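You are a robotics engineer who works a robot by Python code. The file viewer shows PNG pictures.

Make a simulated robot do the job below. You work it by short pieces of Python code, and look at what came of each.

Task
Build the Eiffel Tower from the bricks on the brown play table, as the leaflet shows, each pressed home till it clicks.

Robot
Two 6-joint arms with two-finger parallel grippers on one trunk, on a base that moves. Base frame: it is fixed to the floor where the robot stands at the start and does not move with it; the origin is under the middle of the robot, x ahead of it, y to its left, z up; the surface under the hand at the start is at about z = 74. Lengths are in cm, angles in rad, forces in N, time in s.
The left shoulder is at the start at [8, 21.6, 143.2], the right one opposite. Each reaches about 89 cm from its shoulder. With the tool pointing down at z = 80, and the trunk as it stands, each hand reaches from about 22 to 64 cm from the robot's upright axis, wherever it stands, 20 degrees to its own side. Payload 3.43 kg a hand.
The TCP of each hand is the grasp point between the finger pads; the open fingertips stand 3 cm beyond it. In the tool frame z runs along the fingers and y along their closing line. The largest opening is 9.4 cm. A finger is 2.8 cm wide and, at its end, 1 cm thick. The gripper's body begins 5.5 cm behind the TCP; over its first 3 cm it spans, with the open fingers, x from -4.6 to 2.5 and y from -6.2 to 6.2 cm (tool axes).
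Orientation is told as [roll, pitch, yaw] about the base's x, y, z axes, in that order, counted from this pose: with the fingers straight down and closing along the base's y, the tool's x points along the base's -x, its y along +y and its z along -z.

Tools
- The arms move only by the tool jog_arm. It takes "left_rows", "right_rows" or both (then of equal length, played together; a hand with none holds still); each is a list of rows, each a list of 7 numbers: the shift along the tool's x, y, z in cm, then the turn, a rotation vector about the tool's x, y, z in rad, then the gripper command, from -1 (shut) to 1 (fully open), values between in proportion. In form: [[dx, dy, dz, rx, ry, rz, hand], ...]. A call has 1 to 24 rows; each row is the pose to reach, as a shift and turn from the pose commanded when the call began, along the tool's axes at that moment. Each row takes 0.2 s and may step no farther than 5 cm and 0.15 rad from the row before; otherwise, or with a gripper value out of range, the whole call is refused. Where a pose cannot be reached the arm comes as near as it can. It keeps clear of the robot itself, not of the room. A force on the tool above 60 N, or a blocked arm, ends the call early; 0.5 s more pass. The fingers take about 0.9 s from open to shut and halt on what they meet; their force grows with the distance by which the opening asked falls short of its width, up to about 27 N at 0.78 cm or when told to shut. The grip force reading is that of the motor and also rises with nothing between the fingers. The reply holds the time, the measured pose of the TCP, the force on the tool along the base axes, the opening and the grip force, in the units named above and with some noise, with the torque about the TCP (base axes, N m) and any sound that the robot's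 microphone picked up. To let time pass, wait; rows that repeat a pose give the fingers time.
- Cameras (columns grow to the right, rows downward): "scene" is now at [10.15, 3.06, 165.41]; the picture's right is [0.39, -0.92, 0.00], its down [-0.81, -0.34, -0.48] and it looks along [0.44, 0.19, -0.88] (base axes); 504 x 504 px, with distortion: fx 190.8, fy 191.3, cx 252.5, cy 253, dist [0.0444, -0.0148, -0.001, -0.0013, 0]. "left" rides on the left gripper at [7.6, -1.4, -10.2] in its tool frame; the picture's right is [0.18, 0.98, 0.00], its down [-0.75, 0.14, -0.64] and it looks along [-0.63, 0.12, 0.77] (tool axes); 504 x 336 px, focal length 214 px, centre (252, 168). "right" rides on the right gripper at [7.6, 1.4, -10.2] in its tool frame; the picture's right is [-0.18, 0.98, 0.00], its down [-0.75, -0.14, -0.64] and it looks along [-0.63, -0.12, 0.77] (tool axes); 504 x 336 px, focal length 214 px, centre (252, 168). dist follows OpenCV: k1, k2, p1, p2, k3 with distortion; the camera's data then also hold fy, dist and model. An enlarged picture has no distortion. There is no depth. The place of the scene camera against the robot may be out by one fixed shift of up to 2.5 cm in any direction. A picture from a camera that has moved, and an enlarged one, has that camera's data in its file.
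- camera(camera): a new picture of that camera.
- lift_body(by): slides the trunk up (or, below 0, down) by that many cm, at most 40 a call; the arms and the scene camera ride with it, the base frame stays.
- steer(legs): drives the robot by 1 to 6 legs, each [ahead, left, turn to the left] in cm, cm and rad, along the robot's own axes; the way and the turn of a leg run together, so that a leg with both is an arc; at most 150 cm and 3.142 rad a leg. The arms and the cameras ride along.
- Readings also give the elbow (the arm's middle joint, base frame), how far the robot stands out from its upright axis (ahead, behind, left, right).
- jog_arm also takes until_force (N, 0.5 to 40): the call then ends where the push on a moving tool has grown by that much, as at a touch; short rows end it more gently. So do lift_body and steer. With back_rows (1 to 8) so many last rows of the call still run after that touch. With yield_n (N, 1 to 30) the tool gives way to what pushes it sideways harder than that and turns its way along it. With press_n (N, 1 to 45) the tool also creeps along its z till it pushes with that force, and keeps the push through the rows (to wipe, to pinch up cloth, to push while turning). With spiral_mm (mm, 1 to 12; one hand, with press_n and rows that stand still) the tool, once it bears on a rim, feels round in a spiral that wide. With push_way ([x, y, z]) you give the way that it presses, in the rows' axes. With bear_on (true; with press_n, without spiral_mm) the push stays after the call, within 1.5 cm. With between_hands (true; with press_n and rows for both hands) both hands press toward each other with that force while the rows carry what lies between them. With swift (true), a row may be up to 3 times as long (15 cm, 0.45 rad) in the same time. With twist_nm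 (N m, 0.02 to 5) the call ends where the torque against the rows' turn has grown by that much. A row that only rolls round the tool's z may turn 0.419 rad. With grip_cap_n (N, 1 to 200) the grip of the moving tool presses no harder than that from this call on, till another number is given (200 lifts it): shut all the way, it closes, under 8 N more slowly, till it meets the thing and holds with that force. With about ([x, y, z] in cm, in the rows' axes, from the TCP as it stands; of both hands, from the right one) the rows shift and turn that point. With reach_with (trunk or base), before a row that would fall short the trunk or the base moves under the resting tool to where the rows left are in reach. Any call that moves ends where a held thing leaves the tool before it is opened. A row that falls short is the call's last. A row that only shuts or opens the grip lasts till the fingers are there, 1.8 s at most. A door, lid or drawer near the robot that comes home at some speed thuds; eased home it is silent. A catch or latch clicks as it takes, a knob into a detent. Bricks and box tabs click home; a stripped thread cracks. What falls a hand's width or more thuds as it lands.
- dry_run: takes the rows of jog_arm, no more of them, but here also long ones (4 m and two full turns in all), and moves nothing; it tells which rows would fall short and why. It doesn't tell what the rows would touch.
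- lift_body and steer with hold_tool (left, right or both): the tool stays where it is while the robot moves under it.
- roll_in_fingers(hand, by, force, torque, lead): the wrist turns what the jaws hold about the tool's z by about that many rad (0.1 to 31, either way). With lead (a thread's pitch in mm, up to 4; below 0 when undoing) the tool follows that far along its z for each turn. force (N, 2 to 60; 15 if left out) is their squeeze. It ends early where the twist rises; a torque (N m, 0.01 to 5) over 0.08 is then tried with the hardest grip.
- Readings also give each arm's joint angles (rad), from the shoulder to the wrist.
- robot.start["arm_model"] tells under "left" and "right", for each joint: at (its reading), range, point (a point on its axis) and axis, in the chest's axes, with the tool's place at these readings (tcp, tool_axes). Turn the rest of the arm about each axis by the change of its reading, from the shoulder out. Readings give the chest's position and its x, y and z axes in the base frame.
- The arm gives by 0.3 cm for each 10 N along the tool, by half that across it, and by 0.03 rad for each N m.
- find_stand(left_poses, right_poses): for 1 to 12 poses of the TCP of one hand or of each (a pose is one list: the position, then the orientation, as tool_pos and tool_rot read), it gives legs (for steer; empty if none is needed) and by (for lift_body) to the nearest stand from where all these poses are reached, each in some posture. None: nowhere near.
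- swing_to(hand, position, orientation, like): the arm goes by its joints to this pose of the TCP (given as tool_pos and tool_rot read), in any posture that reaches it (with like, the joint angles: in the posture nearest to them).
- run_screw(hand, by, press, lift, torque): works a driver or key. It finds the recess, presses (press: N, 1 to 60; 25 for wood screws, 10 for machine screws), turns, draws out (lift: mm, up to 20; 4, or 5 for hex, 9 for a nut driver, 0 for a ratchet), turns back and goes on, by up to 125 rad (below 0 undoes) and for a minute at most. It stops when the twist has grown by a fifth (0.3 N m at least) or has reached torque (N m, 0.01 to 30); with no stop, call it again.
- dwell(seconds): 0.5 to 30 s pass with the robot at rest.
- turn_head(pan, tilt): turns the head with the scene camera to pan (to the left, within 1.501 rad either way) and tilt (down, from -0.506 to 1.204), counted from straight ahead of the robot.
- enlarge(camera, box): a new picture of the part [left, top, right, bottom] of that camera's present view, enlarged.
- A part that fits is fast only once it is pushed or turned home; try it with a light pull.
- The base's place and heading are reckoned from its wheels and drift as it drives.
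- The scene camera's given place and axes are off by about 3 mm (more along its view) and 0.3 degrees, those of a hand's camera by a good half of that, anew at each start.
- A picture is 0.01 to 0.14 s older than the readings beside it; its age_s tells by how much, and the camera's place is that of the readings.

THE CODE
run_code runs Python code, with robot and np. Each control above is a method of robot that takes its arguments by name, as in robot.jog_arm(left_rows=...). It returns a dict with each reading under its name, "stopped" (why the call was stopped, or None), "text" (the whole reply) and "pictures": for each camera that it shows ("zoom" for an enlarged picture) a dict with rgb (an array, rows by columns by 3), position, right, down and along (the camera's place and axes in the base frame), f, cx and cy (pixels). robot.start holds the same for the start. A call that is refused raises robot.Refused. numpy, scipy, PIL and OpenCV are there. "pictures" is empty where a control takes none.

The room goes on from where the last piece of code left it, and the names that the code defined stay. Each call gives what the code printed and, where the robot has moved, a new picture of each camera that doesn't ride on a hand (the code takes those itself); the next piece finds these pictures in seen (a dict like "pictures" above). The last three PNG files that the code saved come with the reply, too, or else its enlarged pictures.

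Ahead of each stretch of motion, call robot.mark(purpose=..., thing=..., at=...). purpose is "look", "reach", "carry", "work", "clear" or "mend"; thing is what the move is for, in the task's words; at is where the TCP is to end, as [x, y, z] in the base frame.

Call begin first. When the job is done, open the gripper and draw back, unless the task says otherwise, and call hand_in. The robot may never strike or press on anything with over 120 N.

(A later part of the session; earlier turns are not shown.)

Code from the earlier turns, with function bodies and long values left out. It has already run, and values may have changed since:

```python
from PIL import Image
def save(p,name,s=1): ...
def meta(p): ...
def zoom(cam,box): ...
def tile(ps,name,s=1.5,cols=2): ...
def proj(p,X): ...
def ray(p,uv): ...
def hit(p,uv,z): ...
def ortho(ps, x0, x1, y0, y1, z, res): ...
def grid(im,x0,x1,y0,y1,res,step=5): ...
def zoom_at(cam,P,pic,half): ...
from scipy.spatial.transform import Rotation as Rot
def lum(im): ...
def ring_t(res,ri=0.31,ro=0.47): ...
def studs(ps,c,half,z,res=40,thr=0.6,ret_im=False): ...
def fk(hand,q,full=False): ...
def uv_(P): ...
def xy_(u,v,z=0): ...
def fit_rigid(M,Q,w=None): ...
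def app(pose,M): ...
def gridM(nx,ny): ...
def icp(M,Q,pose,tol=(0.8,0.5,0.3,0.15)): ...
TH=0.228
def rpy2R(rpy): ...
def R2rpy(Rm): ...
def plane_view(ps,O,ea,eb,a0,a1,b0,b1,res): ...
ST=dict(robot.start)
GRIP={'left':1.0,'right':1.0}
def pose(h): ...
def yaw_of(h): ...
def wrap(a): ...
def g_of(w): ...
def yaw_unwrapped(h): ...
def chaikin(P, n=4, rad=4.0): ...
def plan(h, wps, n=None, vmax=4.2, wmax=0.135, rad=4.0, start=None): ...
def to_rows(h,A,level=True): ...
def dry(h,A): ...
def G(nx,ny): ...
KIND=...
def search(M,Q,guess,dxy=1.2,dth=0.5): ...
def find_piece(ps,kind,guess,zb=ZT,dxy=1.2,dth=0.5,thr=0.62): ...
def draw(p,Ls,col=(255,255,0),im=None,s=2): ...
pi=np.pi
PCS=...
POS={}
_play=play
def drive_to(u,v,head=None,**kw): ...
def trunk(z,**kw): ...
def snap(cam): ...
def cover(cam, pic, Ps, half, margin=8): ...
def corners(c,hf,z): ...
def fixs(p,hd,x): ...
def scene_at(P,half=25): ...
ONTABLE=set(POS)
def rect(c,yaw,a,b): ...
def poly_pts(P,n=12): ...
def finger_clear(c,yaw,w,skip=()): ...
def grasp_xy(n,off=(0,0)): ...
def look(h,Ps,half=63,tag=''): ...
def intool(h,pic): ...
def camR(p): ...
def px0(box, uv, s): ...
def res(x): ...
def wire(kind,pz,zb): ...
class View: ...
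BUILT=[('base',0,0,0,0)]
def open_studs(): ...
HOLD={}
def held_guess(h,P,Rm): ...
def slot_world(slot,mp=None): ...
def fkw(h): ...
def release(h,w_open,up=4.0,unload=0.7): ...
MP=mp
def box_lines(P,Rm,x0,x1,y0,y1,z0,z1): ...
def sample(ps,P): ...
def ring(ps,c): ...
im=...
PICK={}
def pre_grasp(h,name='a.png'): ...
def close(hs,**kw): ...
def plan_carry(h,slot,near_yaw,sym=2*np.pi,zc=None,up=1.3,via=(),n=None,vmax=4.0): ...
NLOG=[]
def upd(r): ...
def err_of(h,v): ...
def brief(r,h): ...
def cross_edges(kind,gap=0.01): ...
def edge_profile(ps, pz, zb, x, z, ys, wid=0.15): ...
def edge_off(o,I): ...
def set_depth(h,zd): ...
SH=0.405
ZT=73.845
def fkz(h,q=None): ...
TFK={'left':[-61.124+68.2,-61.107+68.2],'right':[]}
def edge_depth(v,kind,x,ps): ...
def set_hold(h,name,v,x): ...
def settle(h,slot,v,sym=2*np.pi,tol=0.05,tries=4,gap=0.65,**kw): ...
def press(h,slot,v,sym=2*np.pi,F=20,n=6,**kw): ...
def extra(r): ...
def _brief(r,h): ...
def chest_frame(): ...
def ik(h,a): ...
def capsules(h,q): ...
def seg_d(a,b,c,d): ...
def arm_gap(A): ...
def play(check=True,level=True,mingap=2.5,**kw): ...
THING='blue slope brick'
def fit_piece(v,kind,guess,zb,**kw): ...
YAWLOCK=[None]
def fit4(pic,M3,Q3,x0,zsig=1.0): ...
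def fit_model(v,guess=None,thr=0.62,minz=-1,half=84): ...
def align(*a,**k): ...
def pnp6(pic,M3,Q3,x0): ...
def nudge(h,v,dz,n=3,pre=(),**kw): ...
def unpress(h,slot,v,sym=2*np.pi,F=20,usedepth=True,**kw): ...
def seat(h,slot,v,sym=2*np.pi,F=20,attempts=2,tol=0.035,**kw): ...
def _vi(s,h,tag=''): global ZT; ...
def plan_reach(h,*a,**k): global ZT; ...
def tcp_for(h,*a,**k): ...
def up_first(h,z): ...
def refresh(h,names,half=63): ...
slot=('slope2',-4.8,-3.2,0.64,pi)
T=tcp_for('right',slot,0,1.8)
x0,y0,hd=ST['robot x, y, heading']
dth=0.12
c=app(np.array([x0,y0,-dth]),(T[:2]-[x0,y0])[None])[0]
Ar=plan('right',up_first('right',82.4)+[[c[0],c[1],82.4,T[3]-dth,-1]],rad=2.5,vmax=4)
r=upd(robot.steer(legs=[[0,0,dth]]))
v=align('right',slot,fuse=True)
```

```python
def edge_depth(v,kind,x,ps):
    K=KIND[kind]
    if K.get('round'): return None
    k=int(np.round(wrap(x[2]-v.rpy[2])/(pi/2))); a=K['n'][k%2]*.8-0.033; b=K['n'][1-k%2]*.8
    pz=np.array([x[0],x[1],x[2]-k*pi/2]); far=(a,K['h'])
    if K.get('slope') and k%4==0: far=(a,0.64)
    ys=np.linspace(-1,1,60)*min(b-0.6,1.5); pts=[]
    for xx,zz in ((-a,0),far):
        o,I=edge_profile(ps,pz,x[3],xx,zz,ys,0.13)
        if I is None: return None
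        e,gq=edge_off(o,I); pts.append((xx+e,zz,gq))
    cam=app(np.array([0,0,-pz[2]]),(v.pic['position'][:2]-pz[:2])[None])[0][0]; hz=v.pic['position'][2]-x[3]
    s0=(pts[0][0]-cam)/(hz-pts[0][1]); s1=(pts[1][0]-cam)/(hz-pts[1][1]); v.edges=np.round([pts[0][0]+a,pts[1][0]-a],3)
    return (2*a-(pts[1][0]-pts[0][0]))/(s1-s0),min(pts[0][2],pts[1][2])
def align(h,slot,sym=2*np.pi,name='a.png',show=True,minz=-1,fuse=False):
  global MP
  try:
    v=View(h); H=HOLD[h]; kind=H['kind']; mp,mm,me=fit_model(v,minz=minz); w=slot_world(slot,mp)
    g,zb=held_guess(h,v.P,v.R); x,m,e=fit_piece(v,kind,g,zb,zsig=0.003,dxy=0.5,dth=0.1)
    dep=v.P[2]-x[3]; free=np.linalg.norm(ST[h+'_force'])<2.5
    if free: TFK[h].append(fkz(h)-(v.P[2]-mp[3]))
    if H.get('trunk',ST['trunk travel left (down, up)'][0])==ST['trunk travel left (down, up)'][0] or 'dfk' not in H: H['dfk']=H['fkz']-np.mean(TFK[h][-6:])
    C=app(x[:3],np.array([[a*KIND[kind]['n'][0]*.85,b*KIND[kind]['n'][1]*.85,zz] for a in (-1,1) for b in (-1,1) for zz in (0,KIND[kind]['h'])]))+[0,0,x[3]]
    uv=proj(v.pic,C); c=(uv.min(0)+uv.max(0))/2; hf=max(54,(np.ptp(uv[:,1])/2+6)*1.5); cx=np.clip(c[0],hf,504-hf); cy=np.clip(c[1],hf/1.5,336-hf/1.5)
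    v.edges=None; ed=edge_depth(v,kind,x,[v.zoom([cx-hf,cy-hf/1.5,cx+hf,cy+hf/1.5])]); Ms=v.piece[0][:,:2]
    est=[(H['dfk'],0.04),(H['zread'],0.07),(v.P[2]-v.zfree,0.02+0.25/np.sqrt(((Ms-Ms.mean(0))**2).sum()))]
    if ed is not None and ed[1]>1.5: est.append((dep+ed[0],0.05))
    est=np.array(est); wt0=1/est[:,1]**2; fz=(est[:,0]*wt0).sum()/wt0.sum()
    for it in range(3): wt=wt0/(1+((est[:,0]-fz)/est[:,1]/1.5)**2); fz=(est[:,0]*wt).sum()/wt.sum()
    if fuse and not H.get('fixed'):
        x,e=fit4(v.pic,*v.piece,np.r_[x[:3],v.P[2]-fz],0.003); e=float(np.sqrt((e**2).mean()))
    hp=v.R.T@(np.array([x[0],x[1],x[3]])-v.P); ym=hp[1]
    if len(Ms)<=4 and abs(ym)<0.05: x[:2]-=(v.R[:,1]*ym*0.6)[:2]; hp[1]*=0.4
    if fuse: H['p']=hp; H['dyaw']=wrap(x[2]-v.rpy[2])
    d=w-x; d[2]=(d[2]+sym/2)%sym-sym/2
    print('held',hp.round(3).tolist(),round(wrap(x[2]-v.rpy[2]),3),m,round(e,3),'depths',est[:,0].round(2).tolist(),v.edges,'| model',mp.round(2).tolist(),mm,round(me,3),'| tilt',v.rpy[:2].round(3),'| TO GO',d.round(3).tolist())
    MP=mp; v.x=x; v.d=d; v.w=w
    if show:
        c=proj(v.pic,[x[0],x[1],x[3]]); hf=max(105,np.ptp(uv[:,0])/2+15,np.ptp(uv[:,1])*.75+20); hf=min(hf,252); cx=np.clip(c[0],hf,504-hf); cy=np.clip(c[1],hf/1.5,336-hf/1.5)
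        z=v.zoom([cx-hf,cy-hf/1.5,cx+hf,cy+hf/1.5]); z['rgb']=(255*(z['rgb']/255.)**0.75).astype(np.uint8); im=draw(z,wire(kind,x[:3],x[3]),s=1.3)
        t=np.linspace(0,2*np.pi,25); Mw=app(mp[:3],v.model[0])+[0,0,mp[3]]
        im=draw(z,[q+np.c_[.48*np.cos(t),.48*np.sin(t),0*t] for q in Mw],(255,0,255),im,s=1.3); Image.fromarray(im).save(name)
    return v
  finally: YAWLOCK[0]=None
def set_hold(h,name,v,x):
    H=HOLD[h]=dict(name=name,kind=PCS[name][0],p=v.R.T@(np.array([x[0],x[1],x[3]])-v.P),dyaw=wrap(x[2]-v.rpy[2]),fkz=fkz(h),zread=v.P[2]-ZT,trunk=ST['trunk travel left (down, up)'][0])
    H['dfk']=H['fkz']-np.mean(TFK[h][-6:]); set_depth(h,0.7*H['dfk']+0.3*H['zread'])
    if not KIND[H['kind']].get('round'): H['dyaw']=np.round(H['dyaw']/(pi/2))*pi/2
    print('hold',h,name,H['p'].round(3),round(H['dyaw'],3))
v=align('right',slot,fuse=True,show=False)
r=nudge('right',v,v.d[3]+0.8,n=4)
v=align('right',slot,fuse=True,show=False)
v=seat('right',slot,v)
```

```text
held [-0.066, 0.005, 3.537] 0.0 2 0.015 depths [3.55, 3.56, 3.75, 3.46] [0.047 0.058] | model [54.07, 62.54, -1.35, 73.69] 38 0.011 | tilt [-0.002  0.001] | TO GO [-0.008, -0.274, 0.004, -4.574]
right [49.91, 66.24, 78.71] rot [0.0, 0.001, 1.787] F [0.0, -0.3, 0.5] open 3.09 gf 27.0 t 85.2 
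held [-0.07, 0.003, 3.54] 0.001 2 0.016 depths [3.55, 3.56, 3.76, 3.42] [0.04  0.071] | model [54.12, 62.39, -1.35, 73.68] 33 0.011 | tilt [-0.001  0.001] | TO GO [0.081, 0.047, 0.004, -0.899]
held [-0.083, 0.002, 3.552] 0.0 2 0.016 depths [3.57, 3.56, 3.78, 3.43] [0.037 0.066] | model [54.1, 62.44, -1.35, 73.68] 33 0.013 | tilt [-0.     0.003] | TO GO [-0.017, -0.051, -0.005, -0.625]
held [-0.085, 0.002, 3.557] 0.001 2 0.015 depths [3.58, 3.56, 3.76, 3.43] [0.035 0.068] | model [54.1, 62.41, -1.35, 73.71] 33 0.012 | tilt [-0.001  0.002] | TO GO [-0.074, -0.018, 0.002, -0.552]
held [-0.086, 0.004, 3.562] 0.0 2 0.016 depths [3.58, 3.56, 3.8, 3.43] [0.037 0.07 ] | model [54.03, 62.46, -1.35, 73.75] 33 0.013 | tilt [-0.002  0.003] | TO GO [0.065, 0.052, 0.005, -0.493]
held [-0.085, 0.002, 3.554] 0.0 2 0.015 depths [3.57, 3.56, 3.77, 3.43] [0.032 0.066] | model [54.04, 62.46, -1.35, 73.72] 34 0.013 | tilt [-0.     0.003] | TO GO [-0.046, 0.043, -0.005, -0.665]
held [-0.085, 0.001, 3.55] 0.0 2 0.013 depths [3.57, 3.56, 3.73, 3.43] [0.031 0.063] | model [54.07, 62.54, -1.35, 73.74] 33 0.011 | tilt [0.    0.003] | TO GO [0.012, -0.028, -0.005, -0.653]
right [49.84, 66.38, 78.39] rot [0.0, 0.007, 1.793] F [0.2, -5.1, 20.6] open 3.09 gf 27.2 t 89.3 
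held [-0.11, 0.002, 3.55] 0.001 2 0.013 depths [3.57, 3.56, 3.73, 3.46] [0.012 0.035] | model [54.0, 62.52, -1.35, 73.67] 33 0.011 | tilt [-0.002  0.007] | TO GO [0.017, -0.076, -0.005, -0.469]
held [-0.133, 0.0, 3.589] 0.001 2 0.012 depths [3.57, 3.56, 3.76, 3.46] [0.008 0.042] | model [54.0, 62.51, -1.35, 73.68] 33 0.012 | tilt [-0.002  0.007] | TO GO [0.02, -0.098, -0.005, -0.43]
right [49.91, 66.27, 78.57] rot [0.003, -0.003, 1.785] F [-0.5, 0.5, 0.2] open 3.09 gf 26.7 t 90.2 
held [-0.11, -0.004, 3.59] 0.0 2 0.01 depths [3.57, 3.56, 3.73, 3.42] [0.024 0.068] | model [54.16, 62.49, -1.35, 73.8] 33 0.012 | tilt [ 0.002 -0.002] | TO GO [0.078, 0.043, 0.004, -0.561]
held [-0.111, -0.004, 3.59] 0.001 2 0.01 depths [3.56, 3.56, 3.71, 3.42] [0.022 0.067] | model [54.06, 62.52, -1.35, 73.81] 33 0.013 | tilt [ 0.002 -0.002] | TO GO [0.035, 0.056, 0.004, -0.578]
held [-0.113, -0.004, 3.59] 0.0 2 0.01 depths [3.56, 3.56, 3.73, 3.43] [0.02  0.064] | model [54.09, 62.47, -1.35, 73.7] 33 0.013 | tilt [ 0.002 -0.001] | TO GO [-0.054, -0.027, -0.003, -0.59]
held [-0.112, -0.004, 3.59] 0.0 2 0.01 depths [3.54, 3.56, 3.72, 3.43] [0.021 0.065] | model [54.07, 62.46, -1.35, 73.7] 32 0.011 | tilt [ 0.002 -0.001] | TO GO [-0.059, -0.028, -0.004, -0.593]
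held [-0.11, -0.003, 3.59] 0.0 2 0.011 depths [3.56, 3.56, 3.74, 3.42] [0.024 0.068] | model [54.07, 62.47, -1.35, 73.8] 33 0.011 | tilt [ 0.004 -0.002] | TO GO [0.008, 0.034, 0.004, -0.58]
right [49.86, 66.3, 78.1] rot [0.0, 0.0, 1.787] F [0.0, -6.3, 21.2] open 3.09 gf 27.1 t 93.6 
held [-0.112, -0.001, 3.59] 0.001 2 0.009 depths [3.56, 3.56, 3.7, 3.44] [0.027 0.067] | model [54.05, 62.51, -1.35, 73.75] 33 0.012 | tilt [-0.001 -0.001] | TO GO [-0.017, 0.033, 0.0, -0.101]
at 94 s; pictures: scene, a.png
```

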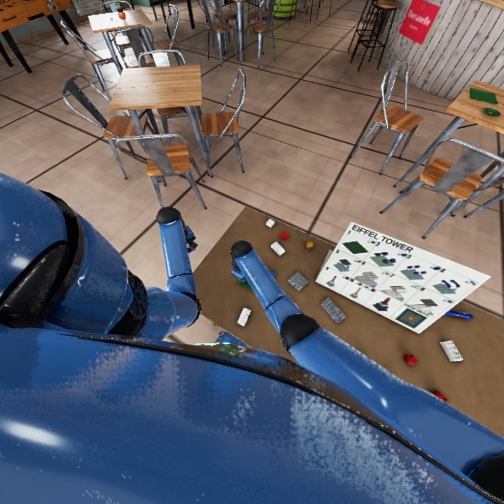

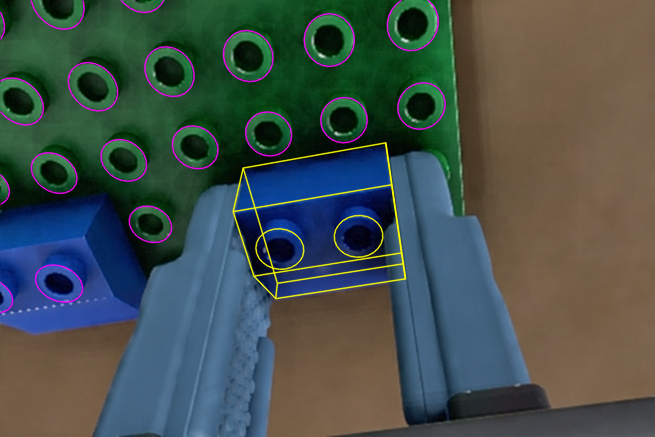

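```python
for h,c,mv,q0,q1 in NLOG[5:]: print(h,c.round(3),mv.round(3),(Rot.from_euler('z',.358).apply(fk(h,q1)[0]-fk(h,q0)[0])).round(3),(np.round(np.array(q1)-q0,3)*1000).astype(int))
robot.mark(purpose='mend',thing=THING,at=(v.P+[0,0,0.5]).round(2).tolist())
g=g_of(4.0)
r=upd(robot.jog_arm(right_rows=[[0,0,-0.5,0,0,0,-1],[0,0,-0.9,0,0,0,-1],[0,0,-0.9,0,0,0,g],[0,0,-1.4,0,0,0,g],[0,0,-1.4,0,0,0,-1]])); brief(r,'right'); extra(r)
HOLD['right']['p'][2]+=pose('right')[0][2]-v.P[2]
vv=View('right'); mp,_,_=fit_model(vv); YAWLOCK[0]=None; w=slot_world(slot,mp); HOLD['right']['p']=vv.R.T@(np.array([w[0],w[1],w[3]+0.1])-vv.P)
v=align('right',slot,show=False)
v=press('right',slot,v,F=24)
```

```text
right [ 0.081  0.047  0.004 -0.299] [ 0.098  0.098  0.009 -0.274] [ 0.13   0.077 -0.332] [  2   7   0 -22   0  14 -10]
right [-0.017 -0.051 -0.005  0.   ] [ 0.057 -0.033 -0.007 -0.073] [ 0.106 -0.004  0.031] [2 0 0 1 0 0 7]
right [-0.074 -0.018  0.002  0.   ] [-0.139 -0.07  -0.003 -0.059] [-0.252 -0.127 -0.1  ] [-4 -5  0  5  0 -2  3]
right [0.065 0.052 0.005 0.107] [0.11  0.009 0.01  0.172] [0.235 0.072 0.229] [  4   2   0   4   0  -4 -12]
right [-0.046  0.043 -0.005  0.   ] [-0.057  0.071 -0.001 -0.011] [-0.092  0.052 -0.054] [-2  2  0 -5  0  2  4]
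right [0.078 0.043 0.004 0.   ] [ 0.043 -0.014  0.     0.017] [-0.016 -0.054  0.032] [ 0  0  0  1  0 -4  0]
right [0.035 0.056 0.004 0.   ] [0.089 0.084 0.007 0.012] [0.167 0.2   0.088] [  2   6   0  -7   0   4 -11]
right [-0.054 -0.027 -0.003  0.   ] [0.005 0.001 0.001 0.003] [0. 0. 0.] [0 0 0 0 0 0 0]
right [-0.059 -0.028 -0.004  0.   ] [-0.067 -0.063 -0.009 -0.013] [-0.148 -0.137 -0.143] [-2 -4  0  2  0  0 11]
right [49.78, 66.53, 78.54] rot [0.005, -0.005, 1.785] F [0.2, 1.0, 0.0] open 3.08 gf 27.0 t 95.3 
held [-0.103, -0.004, 3.959] 0.0 2 0.008 depths [3.55, 3.56, 4.07, 3.78] [0.021 0.068] | model [53.95, 62.64, -1.36, 73.78] 34 0.012 | tilt [ 0.003 -0.005] | TO GO [-0.009, 0.021, -0.002, -0.1]
right [49.79, 66.51, 78.19] rot [-0.005, -0.004, 1.783] F [-0.6, -6.7, 24.2] open 3.08 gf 26.8 t 96.7 
   >> heard: click
held [-0.106, 0.002, 3.959] 0.0 2 0.008 depths [3.55, 3.56, 4.07, 3.78] [0.02  0.067] | model [53.96, 62.66, -1.36, 73.65] 33 0.012 | tilt [-0.005 -0.005] | TO GO [-0.012, 0.004, 0.0, 0.032]
at 97 s; pictures: scene, a.png
```

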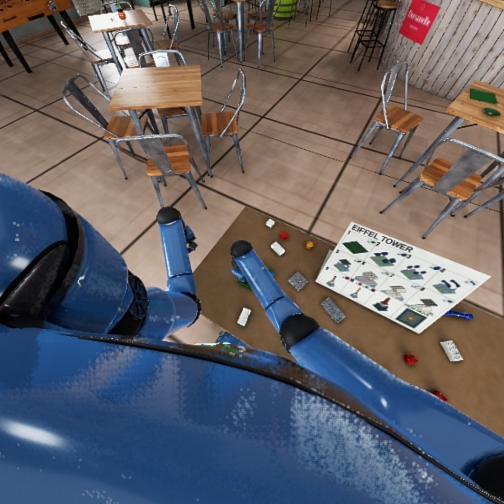

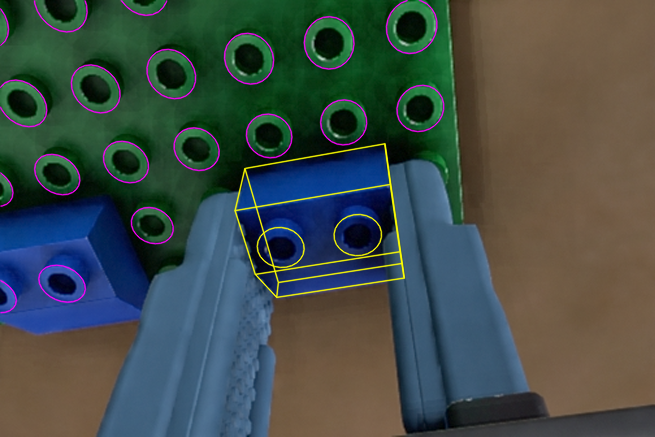

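```python
BUILT.append(slot)
r=release('right',4.6,up=0,unload=1.05)
THING='blue 1x2 brick'
def ret(h):
    C,Rz,hd=chest_frame(); sh=C+Rz@np.array([7.97,21.56*(1 if h=='left' else -1),0]); P=slot_world(slot)[:2]; er=(P-sh[:2])/np.linalg.norm(P-sh[:2]); return er+np.array([-er[1],er[0]])*(1 if h=='right' else -1)
def plan_carry(h,slot,near_yaw,sym=2*np.pi,zc=None,up=1.6,via=(),n=None,vmax=4.0,lift=True,back=0.45):
    T=tcp_for(h,slot,up,near_yaw,sym); P,_=pose(h); zc=max(T[2]+2.0,P[2]+(4.2 if lift else 0)) if zc is None else zc
    HOLD[h]['at']=(T[:3]-[0,0,up]).round(2).tolist(); print('to',T.round(2),'via z',round(zc,1)); a=ret(h)
    return plan(h,([[P[0],P[1],min(zc,P[2]+5),yaw_unwrapped(h),-1]] if lift else [])+list(via)+[[*(T[:2]-a*back*1.6),zc,T[3],-1],[*(T[:2]-a*back),T[2],T[3],-1]],rad=2.5,vmax=vmax,n=n)
def delay(A,k,h): return np.r_[np.repeat(np.r_[pose(h)[0],yaw_unwrapped(h),GRIP[h]][None],k,0),A]
Ar=plan_reach('right','b3',POS['b3'][2],w=5.2,tip=0.8,via=up_first('right',82.8),zup=82.2)
slot=('b12',-4.0,3.2,2.56,0.0)
Al=delay(plan_carry('left',slot,1.8,sym=pi,zc=84,lift=False,n=len(Ar)-8),8,'left')
robot.mark(purpose='carry',thing=THING,at=HOLD['left']['at'])
r=play(left=Al,right=Ar)
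im=pre_grasp('right').im; Image.fromarray(im).save('b.png')
v=align('left',slot,sym=pi,fuse=True)
```

```text
right [49.77, 66.41, 78.27] rot [-0.005, -0.004, 1.783] F [0.0, -0.3, -0.4] open 4.56 gf 0.0 t 97.8 
right b3 near fingers: []
to [56.26 67.1  81.69  1.77] via z 84
gap between arms (np.float64(11.7), 0) rows 18
Traceback (most recent call last):
  File "code55", line 16, in <module>
    r=play(left=Al,right=Ar)
  File "code45", line 28, in play
    if check and 'every row is in reach' not in t: raise RuntimeError(t)
                                                   ^^^^^^^^^^^^^^^^^^^^^
RuntimeError: left hand would fall short: row 13, 14, 15, 16, 17, 18 (row 13: the arm would meet the other arm; short by 2.0 cm and 0.017 rad; no clear posture reaches the last pose from here; it does with the base 20.0 cm ahead and 0.0 to the left; with reach_with the robot looks for a place from which the rows are in reach)
at 98 s; pictures: scene
```

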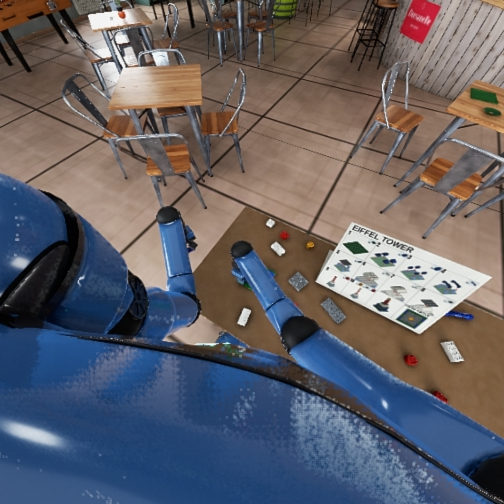

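```python
def play(check=True,level=True,mingap=2.5,**kw):
    A={h:kw[h] for h in ('left','right') if h in kw}; g=arm_gap(A); n=max(len(a) for a in A.values()); print('gap between arms',g,'rows',n)
    if g[0]<mingap: raise RuntimeError('arms too close')
    idx=np.unique(np.linspace(0,n-1,min(n,24)).round().astype(int))
    t=robot.dry_run(**{h+'_rows':to_rows(h,A[h][np.minimum(idx,len(A[h])-1)]) for h in A})['text']
    if check and 'every row is in reach' not in t: raise RuntimeError(t)
    return _play(level=level,**kw)
r=play(left=Al,right=Ar)
im=pre_grasp('right').im; Image.fromarray(im).save('b.png')
v=align('left',slot,sym=pi,fuse=True)
```

```text
gap between arms (np.float64(11.7), 0) rows 18
Traceback (most recent call last):
  File "code56", line 9, in <module>
    r=play(left=Al,right=Ar)
  File "code56", line 7, in play
    if check and 'every row is in reach' not in t: raise RuntimeError(t)
                                                   ^^^^^^^^^^^^^^^^^^^^^
RuntimeError: right hand would fall short: row 16, 17, 18 (row 16: the arm would meet the robot's body; short by 3.4 cm and 0.105 rad; the last pose is in reach with the trunk moved by 15.0 cm; with reach_with the robot looks for a place from which the rows are in reach)
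at 98 s; pictures: scene
```

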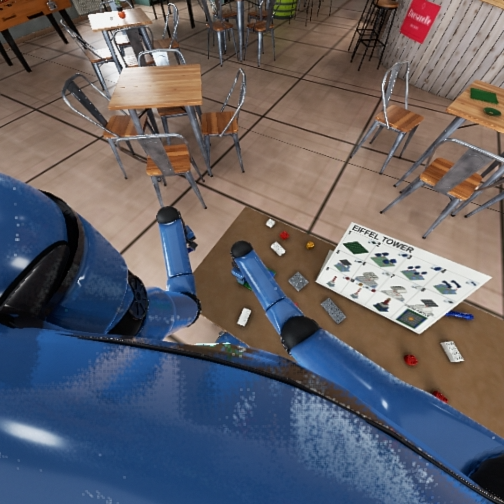

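```python
def reach_ok(r,az,dz,yaw_rel=0.0,h='right'):
    C,Rz,hd=chest_frame(); sg=1 if h=='left' else -1; W=lambda r,az,dz:C+Rz@np.array([7.97+r*np.cos(az),21.56*sg+r*np.sin(az),dz])
    y0=yaw_unwrapped(h); P,_=pose(h)
    A=np.array([[P[0],P[1],84,y0,0],[*W(42,0.3,-51),hd+0.9,0],[*W(42,az,dz),hd+yaw_rel,0],[*W((42+r)/2,az,dz),hd+yaw_rel,0],[*W(r,az,dz),hd+yaw_rel,0]])
    return 'every row' in robot.dry_run(**{h+'_rows':to_rows(h,A)})['text']
azs=[-1.2,-0.9,-0.6,-0.45,-0.3,-0.15,0,0.2,0.4,0.6,0.8,0.95]
for dz in (-57.8,-50,-63):
    print('dz',dz,azs)
    for r_ in (12,16,20,24,28,32,38):
        print(r_,' '.join('ok' if reach_ok(r_,a,dz) else '--' for a in azs))
```

```text
dz -57.8 [-1.2, -0.9, -0.6, -0.45, -0.3, -0.15, 0, 0.2, 0.4, 0.6, 0.8, 0.95]
12 -- -- -- -- -- ok ok ok ok -- -- --
16 -- -- -- -- ok ok ok ok ok ok -- --
20 -- -- -- -- ok ok ok ok ok ok ok --
24 -- -- -- ok ok ok ok ok ok ok ok ok
28 ok ok ok ok ok ok ok ok ok ok ok ok
32 ok ok ok ok ok ok ok ok ok ok ok ok
38 ok ok ok ok ok ok ok ok ok ok ok ok
dz -50 [-1.2, -0.9, -0.6, -0.45, -0.3, -0.15, 0, 0.2, 0.4, 0.6, 0.8, 0.95]
12 -- -- -- -- -- ok ok ok ok -- -- --
16 -- -- -- -- ok ok ok ok ok ok -- --
20 -- -- -- -- ok ok ok ok ok ok ok --
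24 -- -- -- ok ok ok ok ok ok ok ok ok
28 ok ok ok ok ok ok ok ok ok ok ok ok
32 ok ok ok ok ok ok ok ok ok ok ok ok
38 ok ok ok ok ok ok ok ok ok ok ok ok
dz -63 [-1.2, -0.9, -0.6, -0.45, -0.3, -0.15, 0, 0.2, 0.4, 0.6, 0.8, 0.95]
12 -- -- -- -- -- ok ok ok ok -- -- --
16 -- -- -- -- ok ok ok ok ok ok -- --
20 -- -- -- -- ok ok ok ok ok ok ok --
24 -- -- -- ok ok ok ok ok ok ok ok ok
28 ok ok ok ok ok ok ok ok ok ok ok ok
32 ok ok ok ok ok ok ok ok ok ok ok ok
38 ok ok ok ok ok ok ok ok ok ok ok ok
at 98 s; pictures: scene
```

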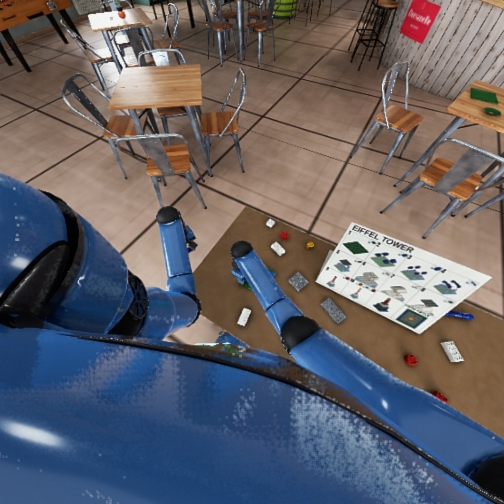

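```python
Ar=plan_reach('right','b2',POS['b2'][2]+pi,w=5.2,tip=0.8,via=up_first('right',82.8),zup=82.2)
Al=delay(plan_carry('left',slot,1.8,sym=pi,zc=84,lift=False,n=10),7,'left')
robot.mark(purpose='carry',thing=THING,at=HOLD['left']['at'])
r=play(left=Al,right=Ar)
im=pre_grasp('right').im; Image.fromarray(im).save('b.png')
v=align('left',slot,sym=pi,fuse=True)
```

```text
right b2 near fingers: []
to [56.26 67.1  81.69  1.77] via z 84
gap between arms (np.float64(11.7), 0) rows 17
left [55.82, 67.36, 81.72] rot [-0.002, -0.004, 1.771] F [-0.3, 0.2, -0.3] open 3.04 gf 27.2 t 101.8 
right [54.29, 28.51, 77.45] rot [-0.002, -0.007, 2.427] F [-0.1, 0.1, 1.0] open 5.16 gf 0.1 t 101.8 
right b2 [54.031 28.871 -0.724 73.684] 2 0.002 zfree 73.651 tool shift [-0.38 -0.07  0.02] turn [-0.001  0.007  0.009]
held [-0.177, 0.006, 3.699] -0.0 2 0.006 depths [3.67, 3.73, 3.78, 3.72] [0.009 0.002] | model [53.94, 62.6, -1.36, 73.9] 39 0.009 | tilt [-0.002 -0.003] | TO GO [0.512, -0.323, 0.015, -1.572]
at 102 s; pictures: scene, b.png, a.png
```

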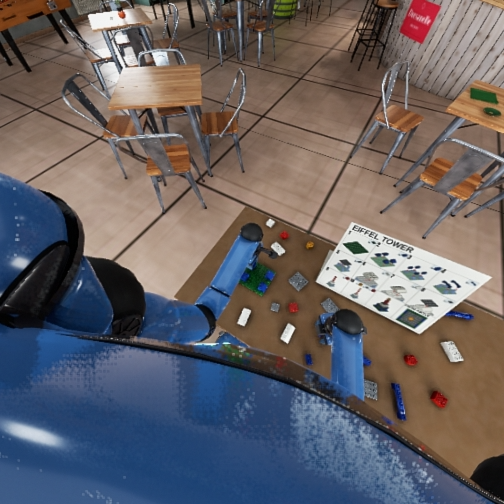

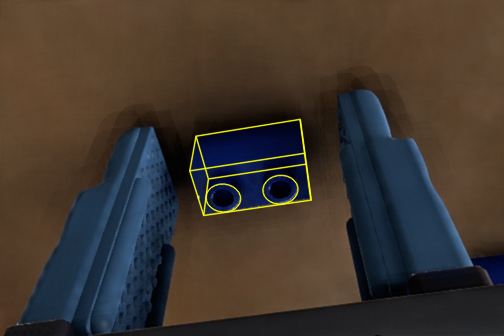

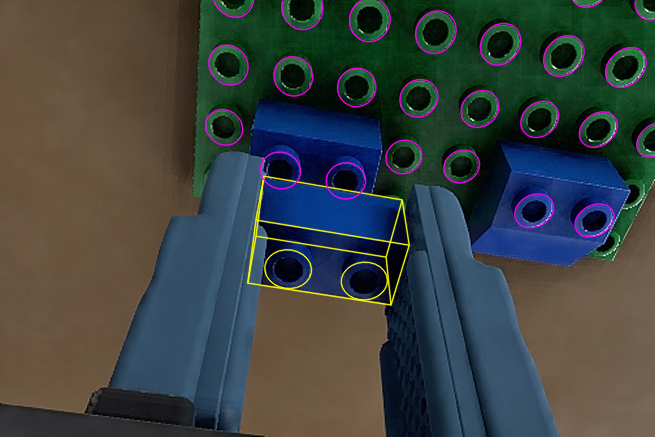

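```python
def step(h,v,leave=(0,0),gap=0.6,gain=1.0,n=2,pre=(),turn=True):
    d=v.d.copy(); d[:2]=(d[:2]-leave)*gain; dz=0.0 if gap is None else v.d[3]+gap; c=np.array([v.x[0],v.x[1],v.x[3]])
    K=KIND[HOLD[h]['kind']]; rad=np.hypot(K['n'][0]-1,K['n'][1]-1)*0.8
    if abs(d[2])*rad<0.012: d[2]=0
    Rt=rpy2R([0,0,v.rpy[2]+d[2]]) if (np.abs(v.rpy[:2]).max()>0.007 and turn) else Rot.from_euler('z',d[2]).as_matrix()@v.R
    Pn=c+np.array([d[0],d[1],dz])+Rt@v.R.T@(v.P-c); sh=v.R.T@(Pn-v.P); rv=Rot.from_matrix(v.R.T@Rt).as_rotvec()
    rows=[[0,0,-u,0,0,0,GRIP[h]] for u in pre]; s0=np.array([0,0,-pre[-1]]) if pre else np.zeros(3)
    rows+=[[float(a) for a in [*(s0+(sh-s0)*i/n),*(rv*i/n),GRIP[h]]] for i in range(1,n+1)]; rows.append(rows[-1])
    q0=list(ST[h+'_joint angles']); r=upd(robot.jog_arm(**{h+'_rows':rows})); extra(r); v.cmd=np.r_[d[:3],dz]; v.q0=q0
    if r['stopped']: print('STOPPED',r['stopped'])
    return r
def step_look(h,slot,v,sym,kw,**k):
    step(h,v,**k); v2=align(h,slot,sym,show=False,fuse=True,**kw); NLOG.append((h,v.cmd,v.d-v2.d,v.q0,list(ST[h+'_joint angles']))); return v2
def approach(h,slot,v,sym=2*np.pi,tol=0.045,trims=3,**kw):
    a=ret(h)
    if v.d[3]<-1.25: v=step_look(h,slot,v,sym,kw,leave=a*0.2,gap=1.05,n=2 if v.d[3]>-2.5 else 4)
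    v=step_look(h,slot,v,sym,kw,gap=0.6,turn=False)
    for i in range(trims):
        if err_of(h,v)<tol+0.005*i: break
        v=step_look(h,slot,v,sym,kw,gap=None if abs(v.d[3]+0.6)<0.1 else 0.6,gain=0.7,n=1,turn=False)
    return v
def seat(h,slot,v,sym=2*np.pi,F=22,attempts=2,tol=0.045,**kw):
    for at in range(attempts):
        if at>0:
            H=HOLD[h]
            if abs(v.d[3]+0.42)<0.2 and abs(v.d[3]+0.42)>0.04:
                set_depth(h,H['p'][2]-(v.d[3]+0.42)*0.8); H['fixed']=True; v=align(h,slot,sym,show=False,**kw)
            robot.mark(purpose='mend',thing=THING,at=(v.P+[0,0,0.5]).round(2).tolist()); up=F*0.044
            v=step_look(h,slot,v,sym,kw,leave=ret(h)*0.2,gap=-v.d[3]+up+0.6,n=1,pre=(up*0.6,up+0.15))
        v=approach(h,slot,v,sym,tol,**kw)
        if err_of(h,v)>0.075: print('NOT ALIGNED'); v.click=False; return v
        v=press(h,slot,v,sym,F,**kw)
        if v.click or v.d[3]>-0.25: break
    print('CLICK' if v.click else 'NO CLICK'); return v
v=seat('left',slot,v,sym=pi,F=18)
```

```text
held [-0.178, 0.006, 3.705] -0.0 2 0.01 depths [3.67, 3.73, 3.85, 3.73] [0.011 0.004] | model [53.94, 62.5, -1.36, 73.94] 39 0.009 | tilt [-0.002 -0.004] | TO GO [0.278, -0.142, 0.015, -0.999]
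held [-0.182, 0.005, 3.712] -0.0 2 0.009 depths [3.68, 3.73, 3.84, 3.73] [0.01  0.004] | model [53.99, 62.61, -1.36, 73.83] 37 0.008 | tilt [-0.001 -0.005] | TO GO [0.047, 0.029, 0.001, -0.588]
held [-0.182, 0.007, 3.714] -0.0 2 0.012 depths [3.69, 3.73, 3.88, 3.73] [0.01  0.006] | model [53.98, 62.62, -1.36, 73.86] 38 0.008 | tilt [-0.002 -0.005] | TO GO [0.016, 0.046, 0.0, -0.529]
left [56.38, 66.92, 80.03] rot [-0.004, -0.005, 1.785] F [-3.5, 0.5, 16.3] open 3.04 gf 27.1 t 105.9 
   >> heard: click
held [-0.182, 0.009, 3.714] -0.0 2 0.012 depths [3.69, 3.73, 3.88, 3.69] [0.002 0.007] | model [54.05, 62.53, -1.36, 73.85] 37 0.008 | tilt [-0.003 -0.005] | TO GO [-0.011, -0.015, -0.0, 0.034]
CLICK
at 106 s; pictures: scene, a.png
```

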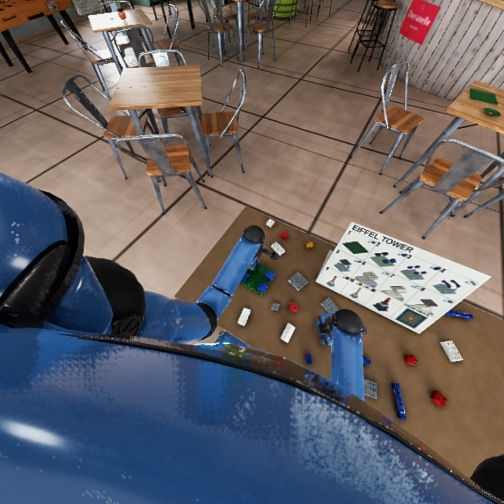

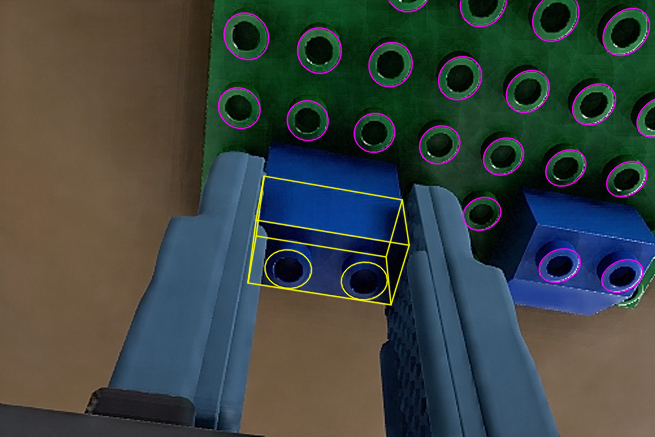

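```python
BUILT.append(slot)
r=release('left',4.6,up=0,unload=0.75)
robot.mark(purpose='reach',thing=THING,at=PICK['right']['at'])
r=close(['right'])
slot=('b12',-4.0,-3.2,2.56,0.0)
Ar=plan_carry('right',slot,1.8,sym=pi,zc=84)
Al=plan('left',up_first('left',84.5)+[[*xy_(66,76,85),1.2,GRIP['left']]],rad=2.5,vmax=4)
robot.mark(purpose='carry',thing=THING,at=HOLD['right']['at'])
r=play(left=Al,right=Ar)
v=align('right',slot,sym=pi,fuse=True)
if np.hypot(*v.d[:2])<1.2: v=seat('right',slot,v,sym=pi,F=18)
```

```text
left [56.4, 66.93, 80.02] rot [-0.001, -0.004, 1.791] F [-0.9, 0.0, -0.4] open 4.56 gf 0.0 t 107.0 
right [54.07, 28.83, 77.45] rot [0.002, 0.003, 2.418] F [0.1, -0.3, -0.3] open 3.13 gf 27.1 t 108.2 
   fit [54.125 28.802 -0.722 73.663] 2 0.006 zfree 73.578
hold right b2 [ 0.112 -0.008  3.738] -3.142
to [50.04 65.87 81.6   1.78] via z 84
gap between arms (np.float64(8.4), 12) rows 13
left [47.03, 88.98, 85.05] rot [-0.001, 0.003, 1.198] F [0.7, -0.4, 0.0] open 4.56 gf 0.0 t 111.1 
right [50.53, 65.29, 81.58] rot [0.004, 0.0, 1.78] F [-0.4, -0.1, -0.2] open 3.13 gf 27.0 t 111.1 
held [0.117, -0.003, 3.766] -3.141 2 0.015 depths [3.74, 3.74, 3.98, 3.81] [ 0.013 -0.002] | model [53.97, 62.53, -1.35, 73.66] 37 0.013 | tilt [0.004 0.001] | TO GO [-0.583, 0.487, 0.015, -1.599]
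held [0.121, -0.002, 3.768] -3.141 2 0.021 depths [3.75, 3.74, 4.07, 3.81] [0.014 0.005] | model [53.97, 62.55, -1.35, 73.67] 38 0.013 | tilt [0.003 0.001] | TO GO [-0.103, 0.228, 0.014, -1.013]
held [0.118, -0.003, 3.773] -3.141 2 0.017 depths [3.76, 3.74, 4.02, 3.8] [0.013 0.005] | model [53.94, 62.54, -1.35, 73.63] 37 0.013 | tilt [0.003 0.001] | TO GO [0.087, 0.008, 0.014, -0.565]
held [0.116, -0.003, 3.777] -3.141 2 0.014 depths [3.77, 3.74, 3.98, 3.8] [0.013 0.006] | model [53.96, 62.53, -1.35, 73.68] 37 0.013 | tilt [0.003 0.001] | TO GO [0.098, -0.039, 0.014, -0.484]
held [0.125, -0.003, 3.765] -3.141 2 0.02 depths [3.74, 3.74, 4.06, 3.81] [0.012 0.006] | model [53.95, 62.57, -1.35, 73.73] 37 0.013 | tilt [ 0.003 -0.   ] | TO GO [-0.023, -0.012, 0.014, -0.634]
right [49.89, 65.92, 80.07] rot [0.004, 0.002, 1.78] F [0.0, -6.4, 18.0] open 3.13 gf 26.9 t 114.9 
   >> heard: click
held [0.119, -0.002, 3.765] -3.141 2 0.016 depths [3.74, 3.74, 4.01, 3.8] [0.009 0.001] | model [53.94, 62.59, -1.35, 73.67] 37 0.014 | tilt [0.003 0.001] | TO GO [-0.006, 0.003, 0.011, 0.01]
CLICK
at 115 s; pictures: scene, g.png, a.png
```

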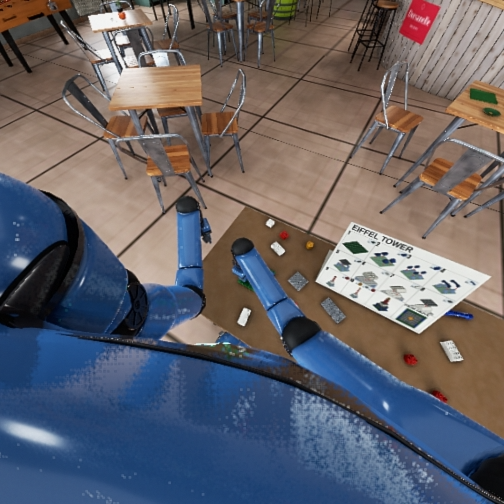

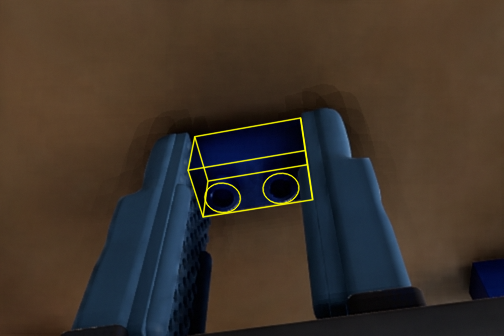

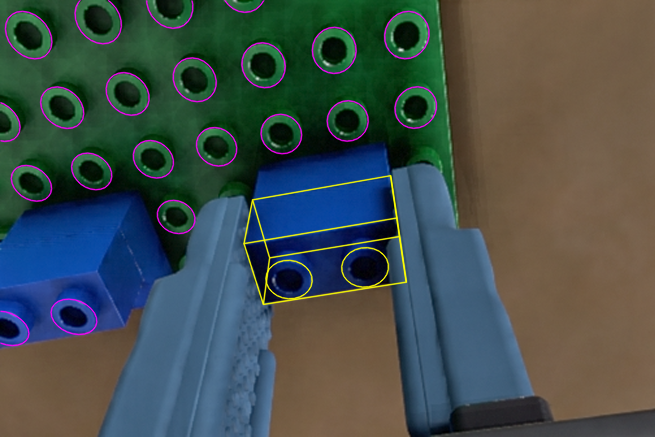

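```python
BUILT.append(slot)
r=release('right',4.8,up=4.2,unload=0.8)
robot.mark(purpose='reach',thing=THING,at=[*POS['b1'][:2].round(1),77.5])
MPold=MP.copy()
r=drive_to(24.5,29.1,TH)
def relocate(h,dxy=0.0):
    # refit the model after a drive and shift the loose bricks with it
    global MP
    v=View(h); mp,mm,me=fit_model(v); YAWLOCK[0]=None; print('model',mp.round(3),mm,round(me,3),(mp-MP).round(3)); MP=mp; return v
v=relocate('right')
def scene_refresh(names,dxy=0.9):
    global ZT
    ZT=74.0-(SH-0.45)
    for n in names:
        k=PCS[n][0]; g=POS[n]; z=scene_at([g[0],g[1],76])
        try:
            p,m,e=find_piece(z,k,g,zb=ZT,dxy=dxy,dth=0.1); ok=m>=max(2,0.7*len(KIND[k]['st']))
        except Exception as ex: ok=False
        print('  scene',n,ok,(p.round(2),(p-g).round(2)) if ok else '')
        if ok: POS[n]=p
scene_refresh(sorted(ONTABLE))
Image.fromarray(snap('right')['rgb']).save('a.png')
```

```text
right [49.98, 65.82, 84.09] rot [0.004, 0.0, 1.78] F [0.4, 0.4, -0.5] open 4.78 gf 0.0 t 116.9 
leg [-2.83  0.3  -0.13] -> [17.21, 33.95, 0.22] [24.4 29.2] None
model [54.133 62.416 -1.351 73.719] 44 0.011 [ 0.191 -0.173 -0.001  0.05 ]
  scene a1 True (array([54.12, -1.61,  0.63]), array([0.28, 0.85, 0.01]))
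  scene a2 True (array([97.88, -8.06, -1.01]), array([-0.03,  0.07,  0.  ]))
  scene b1 False 
  scene b3 True (array([57.22, 11.85,  0.07]), array([0.01, 0.06, 0.  ]))
  scene or True (array([83.79, 54.55,  0.13]), array([-0.03,  0.03,  0.  ]))
  scene p1 False 
  scene p2 True (array([64.91, 29.43, -0.22]), array([-0.  ,  0.04,  0.  ]))
  scene p22 False 
  scene p44 True (array([65.29, 47.53, -0.11]), array([-0.01,  0.03,  0.  ]))
  scene r1 False 
  scene r2 False 
  scene r3 True (array([79.95, 67.41, -0.17]), array([-0.02,  0.06, -0.  ]))
  scene rr True (array([68.63,  0.35, -0.38]), array([-0.05,  0.25,  0.01]))
  scene w1 True (array([71.75, 64.74,  1.42]), array([-0.02,  0.02,  0.  ]))
  scene w2 False 
  scene ws1 False 
  scene ws2 True (array([37.65, 54.35,  1.93]), array([0.01, 0.04, 0.  ]))
  scene wx True (array([81.01, 77.64,  0.1 ]), array([-0.03,  0.05,  0.  ]))
at 118 s; pictures: scene, a.png
```

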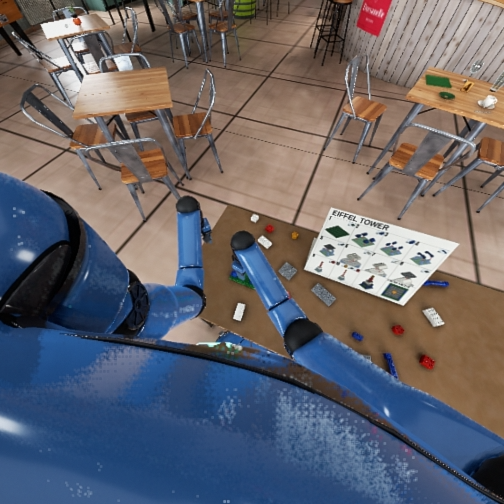

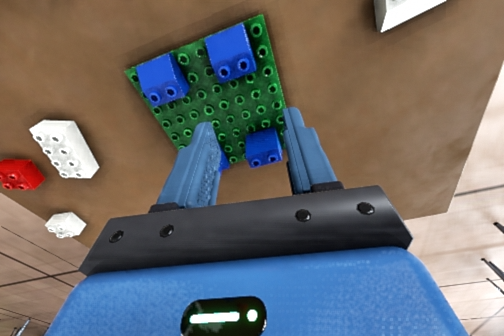

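```python
def pick_ok(v): return np.abs(v.sh[:2]).max()<0.85 and abs(v.sh[2])<0.5 and np.abs(v.rv).max()<0.1
POS['b1']=POS['b1']+[0.03,0.25,0]
Ar=plan_reach('right','b1',POS['b1'][2]+pi,w=5.4,tip=0.8,zup=82.2,via=[[*xy_(58,28,83.5),2.1,g_of(5.4)]])
r=play(right=Ar); v=pre_grasp('right'); Image.fromarray(v.im).save('b.png')
if pick_ok(v):
    r=close(['right'])
    slot=('b12',4.0,3.2,2.56,0.0)
    Ar=plan_carry('right',slot,1.8,sym=pi,zc=84)
    robot.mark(purpose='carry',thing=THING,at=HOLD['right']['at'])
    r=play(right=Ar)
    v=align('right',slot,sym=pi,fuse=True)
```

```text
right b1 near fingers: []
gap between arms (np.float64(8.9), 0) rows 12
right [43.55, 26.92, 77.72] rot [0.004, -0.004, 2.403] F [1.1, -0.4, -0.2] open 5.4 gf 0.0 t 121.1 
right b1 [43.341 26.876 -0.74  73.655] 2 0.007 zfree 73.543 tool shift [-0.01  0.2   0.28] turn [0.003 0.003 0.001]
right [43.3, 26.78, 77.49] rot [0.004, 0.004, 2.409] F [0.2, -0.4, 0.7] open 3.12 gf 26.7 t 122.2 
   fit [43.376 26.839 -0.733 73.632] 2 0.013 zfree 73.433
hold right b1 [ 0.017 -0.01   3.747] 3.142
to [58.11 59.22 81.61  1.79] via z 84
gap between arms (np.float64(12.8), 12) rows 13
right [58.41, 58.74, 81.69] rot [-0.004, -0.003, 1.79] F [0.0, -0.2, 0.9] open 3.12 gf 27.0 t 125.3 
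held [0.027, 0.004, 3.776] 3.141 2 0.014 depths [3.77, 3.75, 3.97, 3.8] [0.015 0.005] | model [54.15, 62.56, -1.35, 73.7] 27 0.011 | tilt [-0.005 -0.002] | TO GO [-0.281, 0.698, 0.001, -1.678]
at 125 s; pictures: scene, b.png, g.png, a.png
```

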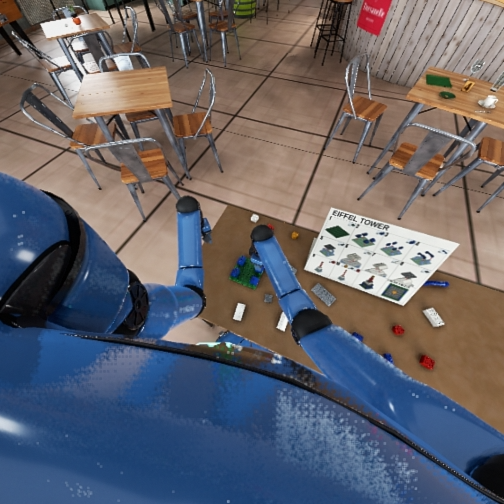

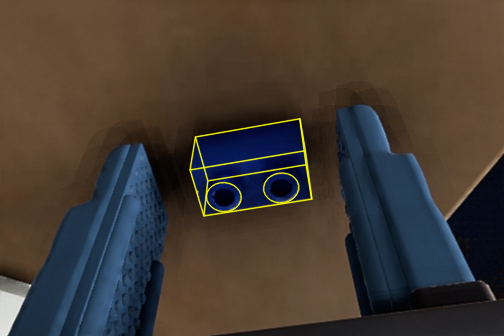

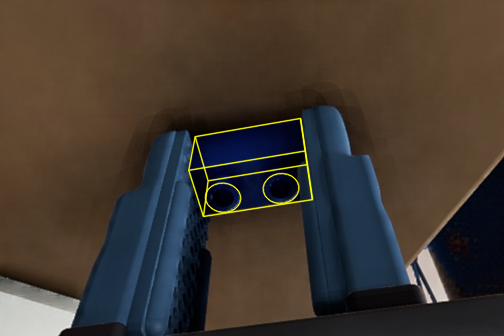

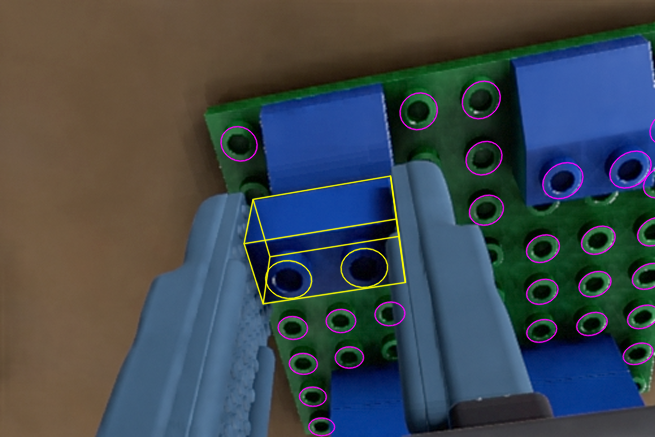

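```python
_step=step
def step(h,v,leave=(0,0),gap=0.6,gain=1.0,n=2,pre=(),turn=True):
    d=v.d.copy(); d[:2]=(d[:2]-leave)*gain; dz=0.0 if gap is None else v.d[3]+gap; c=np.array([v.x[0],v.x[1],v.x[3]])
    K=KIND[HOLD[h]['kind']]; rad=np.hypot(K['n'][0]-1,K['n'][1]-1)*0.8
    if abs(d[2])<0.004 or (not turn and abs(d[2])*rad<0.015): d[2]=0
    Rt=rpy2R([0,0,v.rpy[2]+d[2]]) if (np.abs(v.rpy[:2]).max()>0.007 and turn) else Rot.from_euler('z',d[2]).as_matrix()@v.R
    Pn=c+np.array([d[0],d[1],dz])+Rt@v.R.T@(v.P-c); sh=v.R.T@(Pn-v.P); rv=Rot.from_matrix(v.R.T@Rt).as_rotvec()
    rows=[[0,0,-u,0,0,0,GRIP[h]] for u in pre]; s0=np.array([0,0,-pre[-1]]) if pre else np.zeros(3)
    rows+=[[float(a) for a in [*(s0+(sh-s0)*i/n),*(rv*i/n),GRIP[h]]] for i in range(1,n+1)]; rows.append(rows[-1])
    q0=list(ST[h+'_joint angles']); r=upd(robot.jog_arm(**{h+'_rows':rows})); extra(r); v.cmd=np.r_[d[:3],dz]; v.q0=q0
    if r['stopped']: print('STOPPED',r['stopped'])
    return r
v=seat('right',slot,v,sym=pi,F=18)
if v.click:
    BUILT.append(slot); r=release('right',4.8,up=0,unload=0.8)
    Ar=plan_reach('right','b3',POS['b3'][2],w=5.4,tip=0.8,via=up_first('right',84),zup=82.2)
    robot.mark(purpose='reach',thing=THING,at=PICK['right']['at'])
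    r=play(right=Ar); v=pre_grasp('right'); Image.fromarray(v.im).save('b.png')
```

```text
held [0.03, 0.004, 3.77] 3.141 2 0.006 depths [3.77, 3.75, 3.85, 3.78] [0.008 0.007] | model [54.12, 62.58, -1.35, 73.64] 28 0.013 | tilt [-0.006 -0.001] | TO GO [-0.025, 0.272, -0.0, -1.006]
held [0.023, 0.003, 3.775] 3.141 2 0.008 depths [3.78, 3.75, 3.88, 3.78] [0.006 0.004] | model [54.17, 62.6, -1.35, 73.65] 28 0.013 | tilt [-0.005 -0.002] | TO GO [-0.02, 0.026, -0.0, -0.543]
right [58.16, 59.36, 80.12] rot [-0.003, 0.002, 1.791] F [-2.5, -5.3, 17.6] open 3.12 gf 26.4 t 128.3 
   >> heard: click
held [0.006, -0.0, 3.775] 3.141 2 0.004 depths [3.78, 3.75, 3.75, 3.74] [-0.002  0.005] | model [54.12, 62.51, -1.35, 73.72] 27 0.011 | tilt [-0.004  0.003] | TO GO [0.001, -0.038, -0.002, 0.019]
CLICK
right [58.2, 59.34, 80.09] rot [-0.001, -0.005, 1.791] F [-0.3, -0.1, -0.3] open 4.81 gf 0.2 t 129.4 
right b3 near fingers: []
gap between arms (np.float64(12.2), 0) rows 17
right [57.05, 11.79, 77.44] rot [-0.002, -0.002, 0.074] F [0.1, 0.4, 0.4] open 5.3 gf 0.1 t 133.4 
right b3 [5.7256e+01 1.1939e+01 7.1000e-02 7.3656e+01] 2 0.007 zfree 73.552 tool shift [-0.34  0.14 -0.04] turn [-0.003  0.002  0.002]
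at 133 s; pictures: scene, a.png, b.png
```

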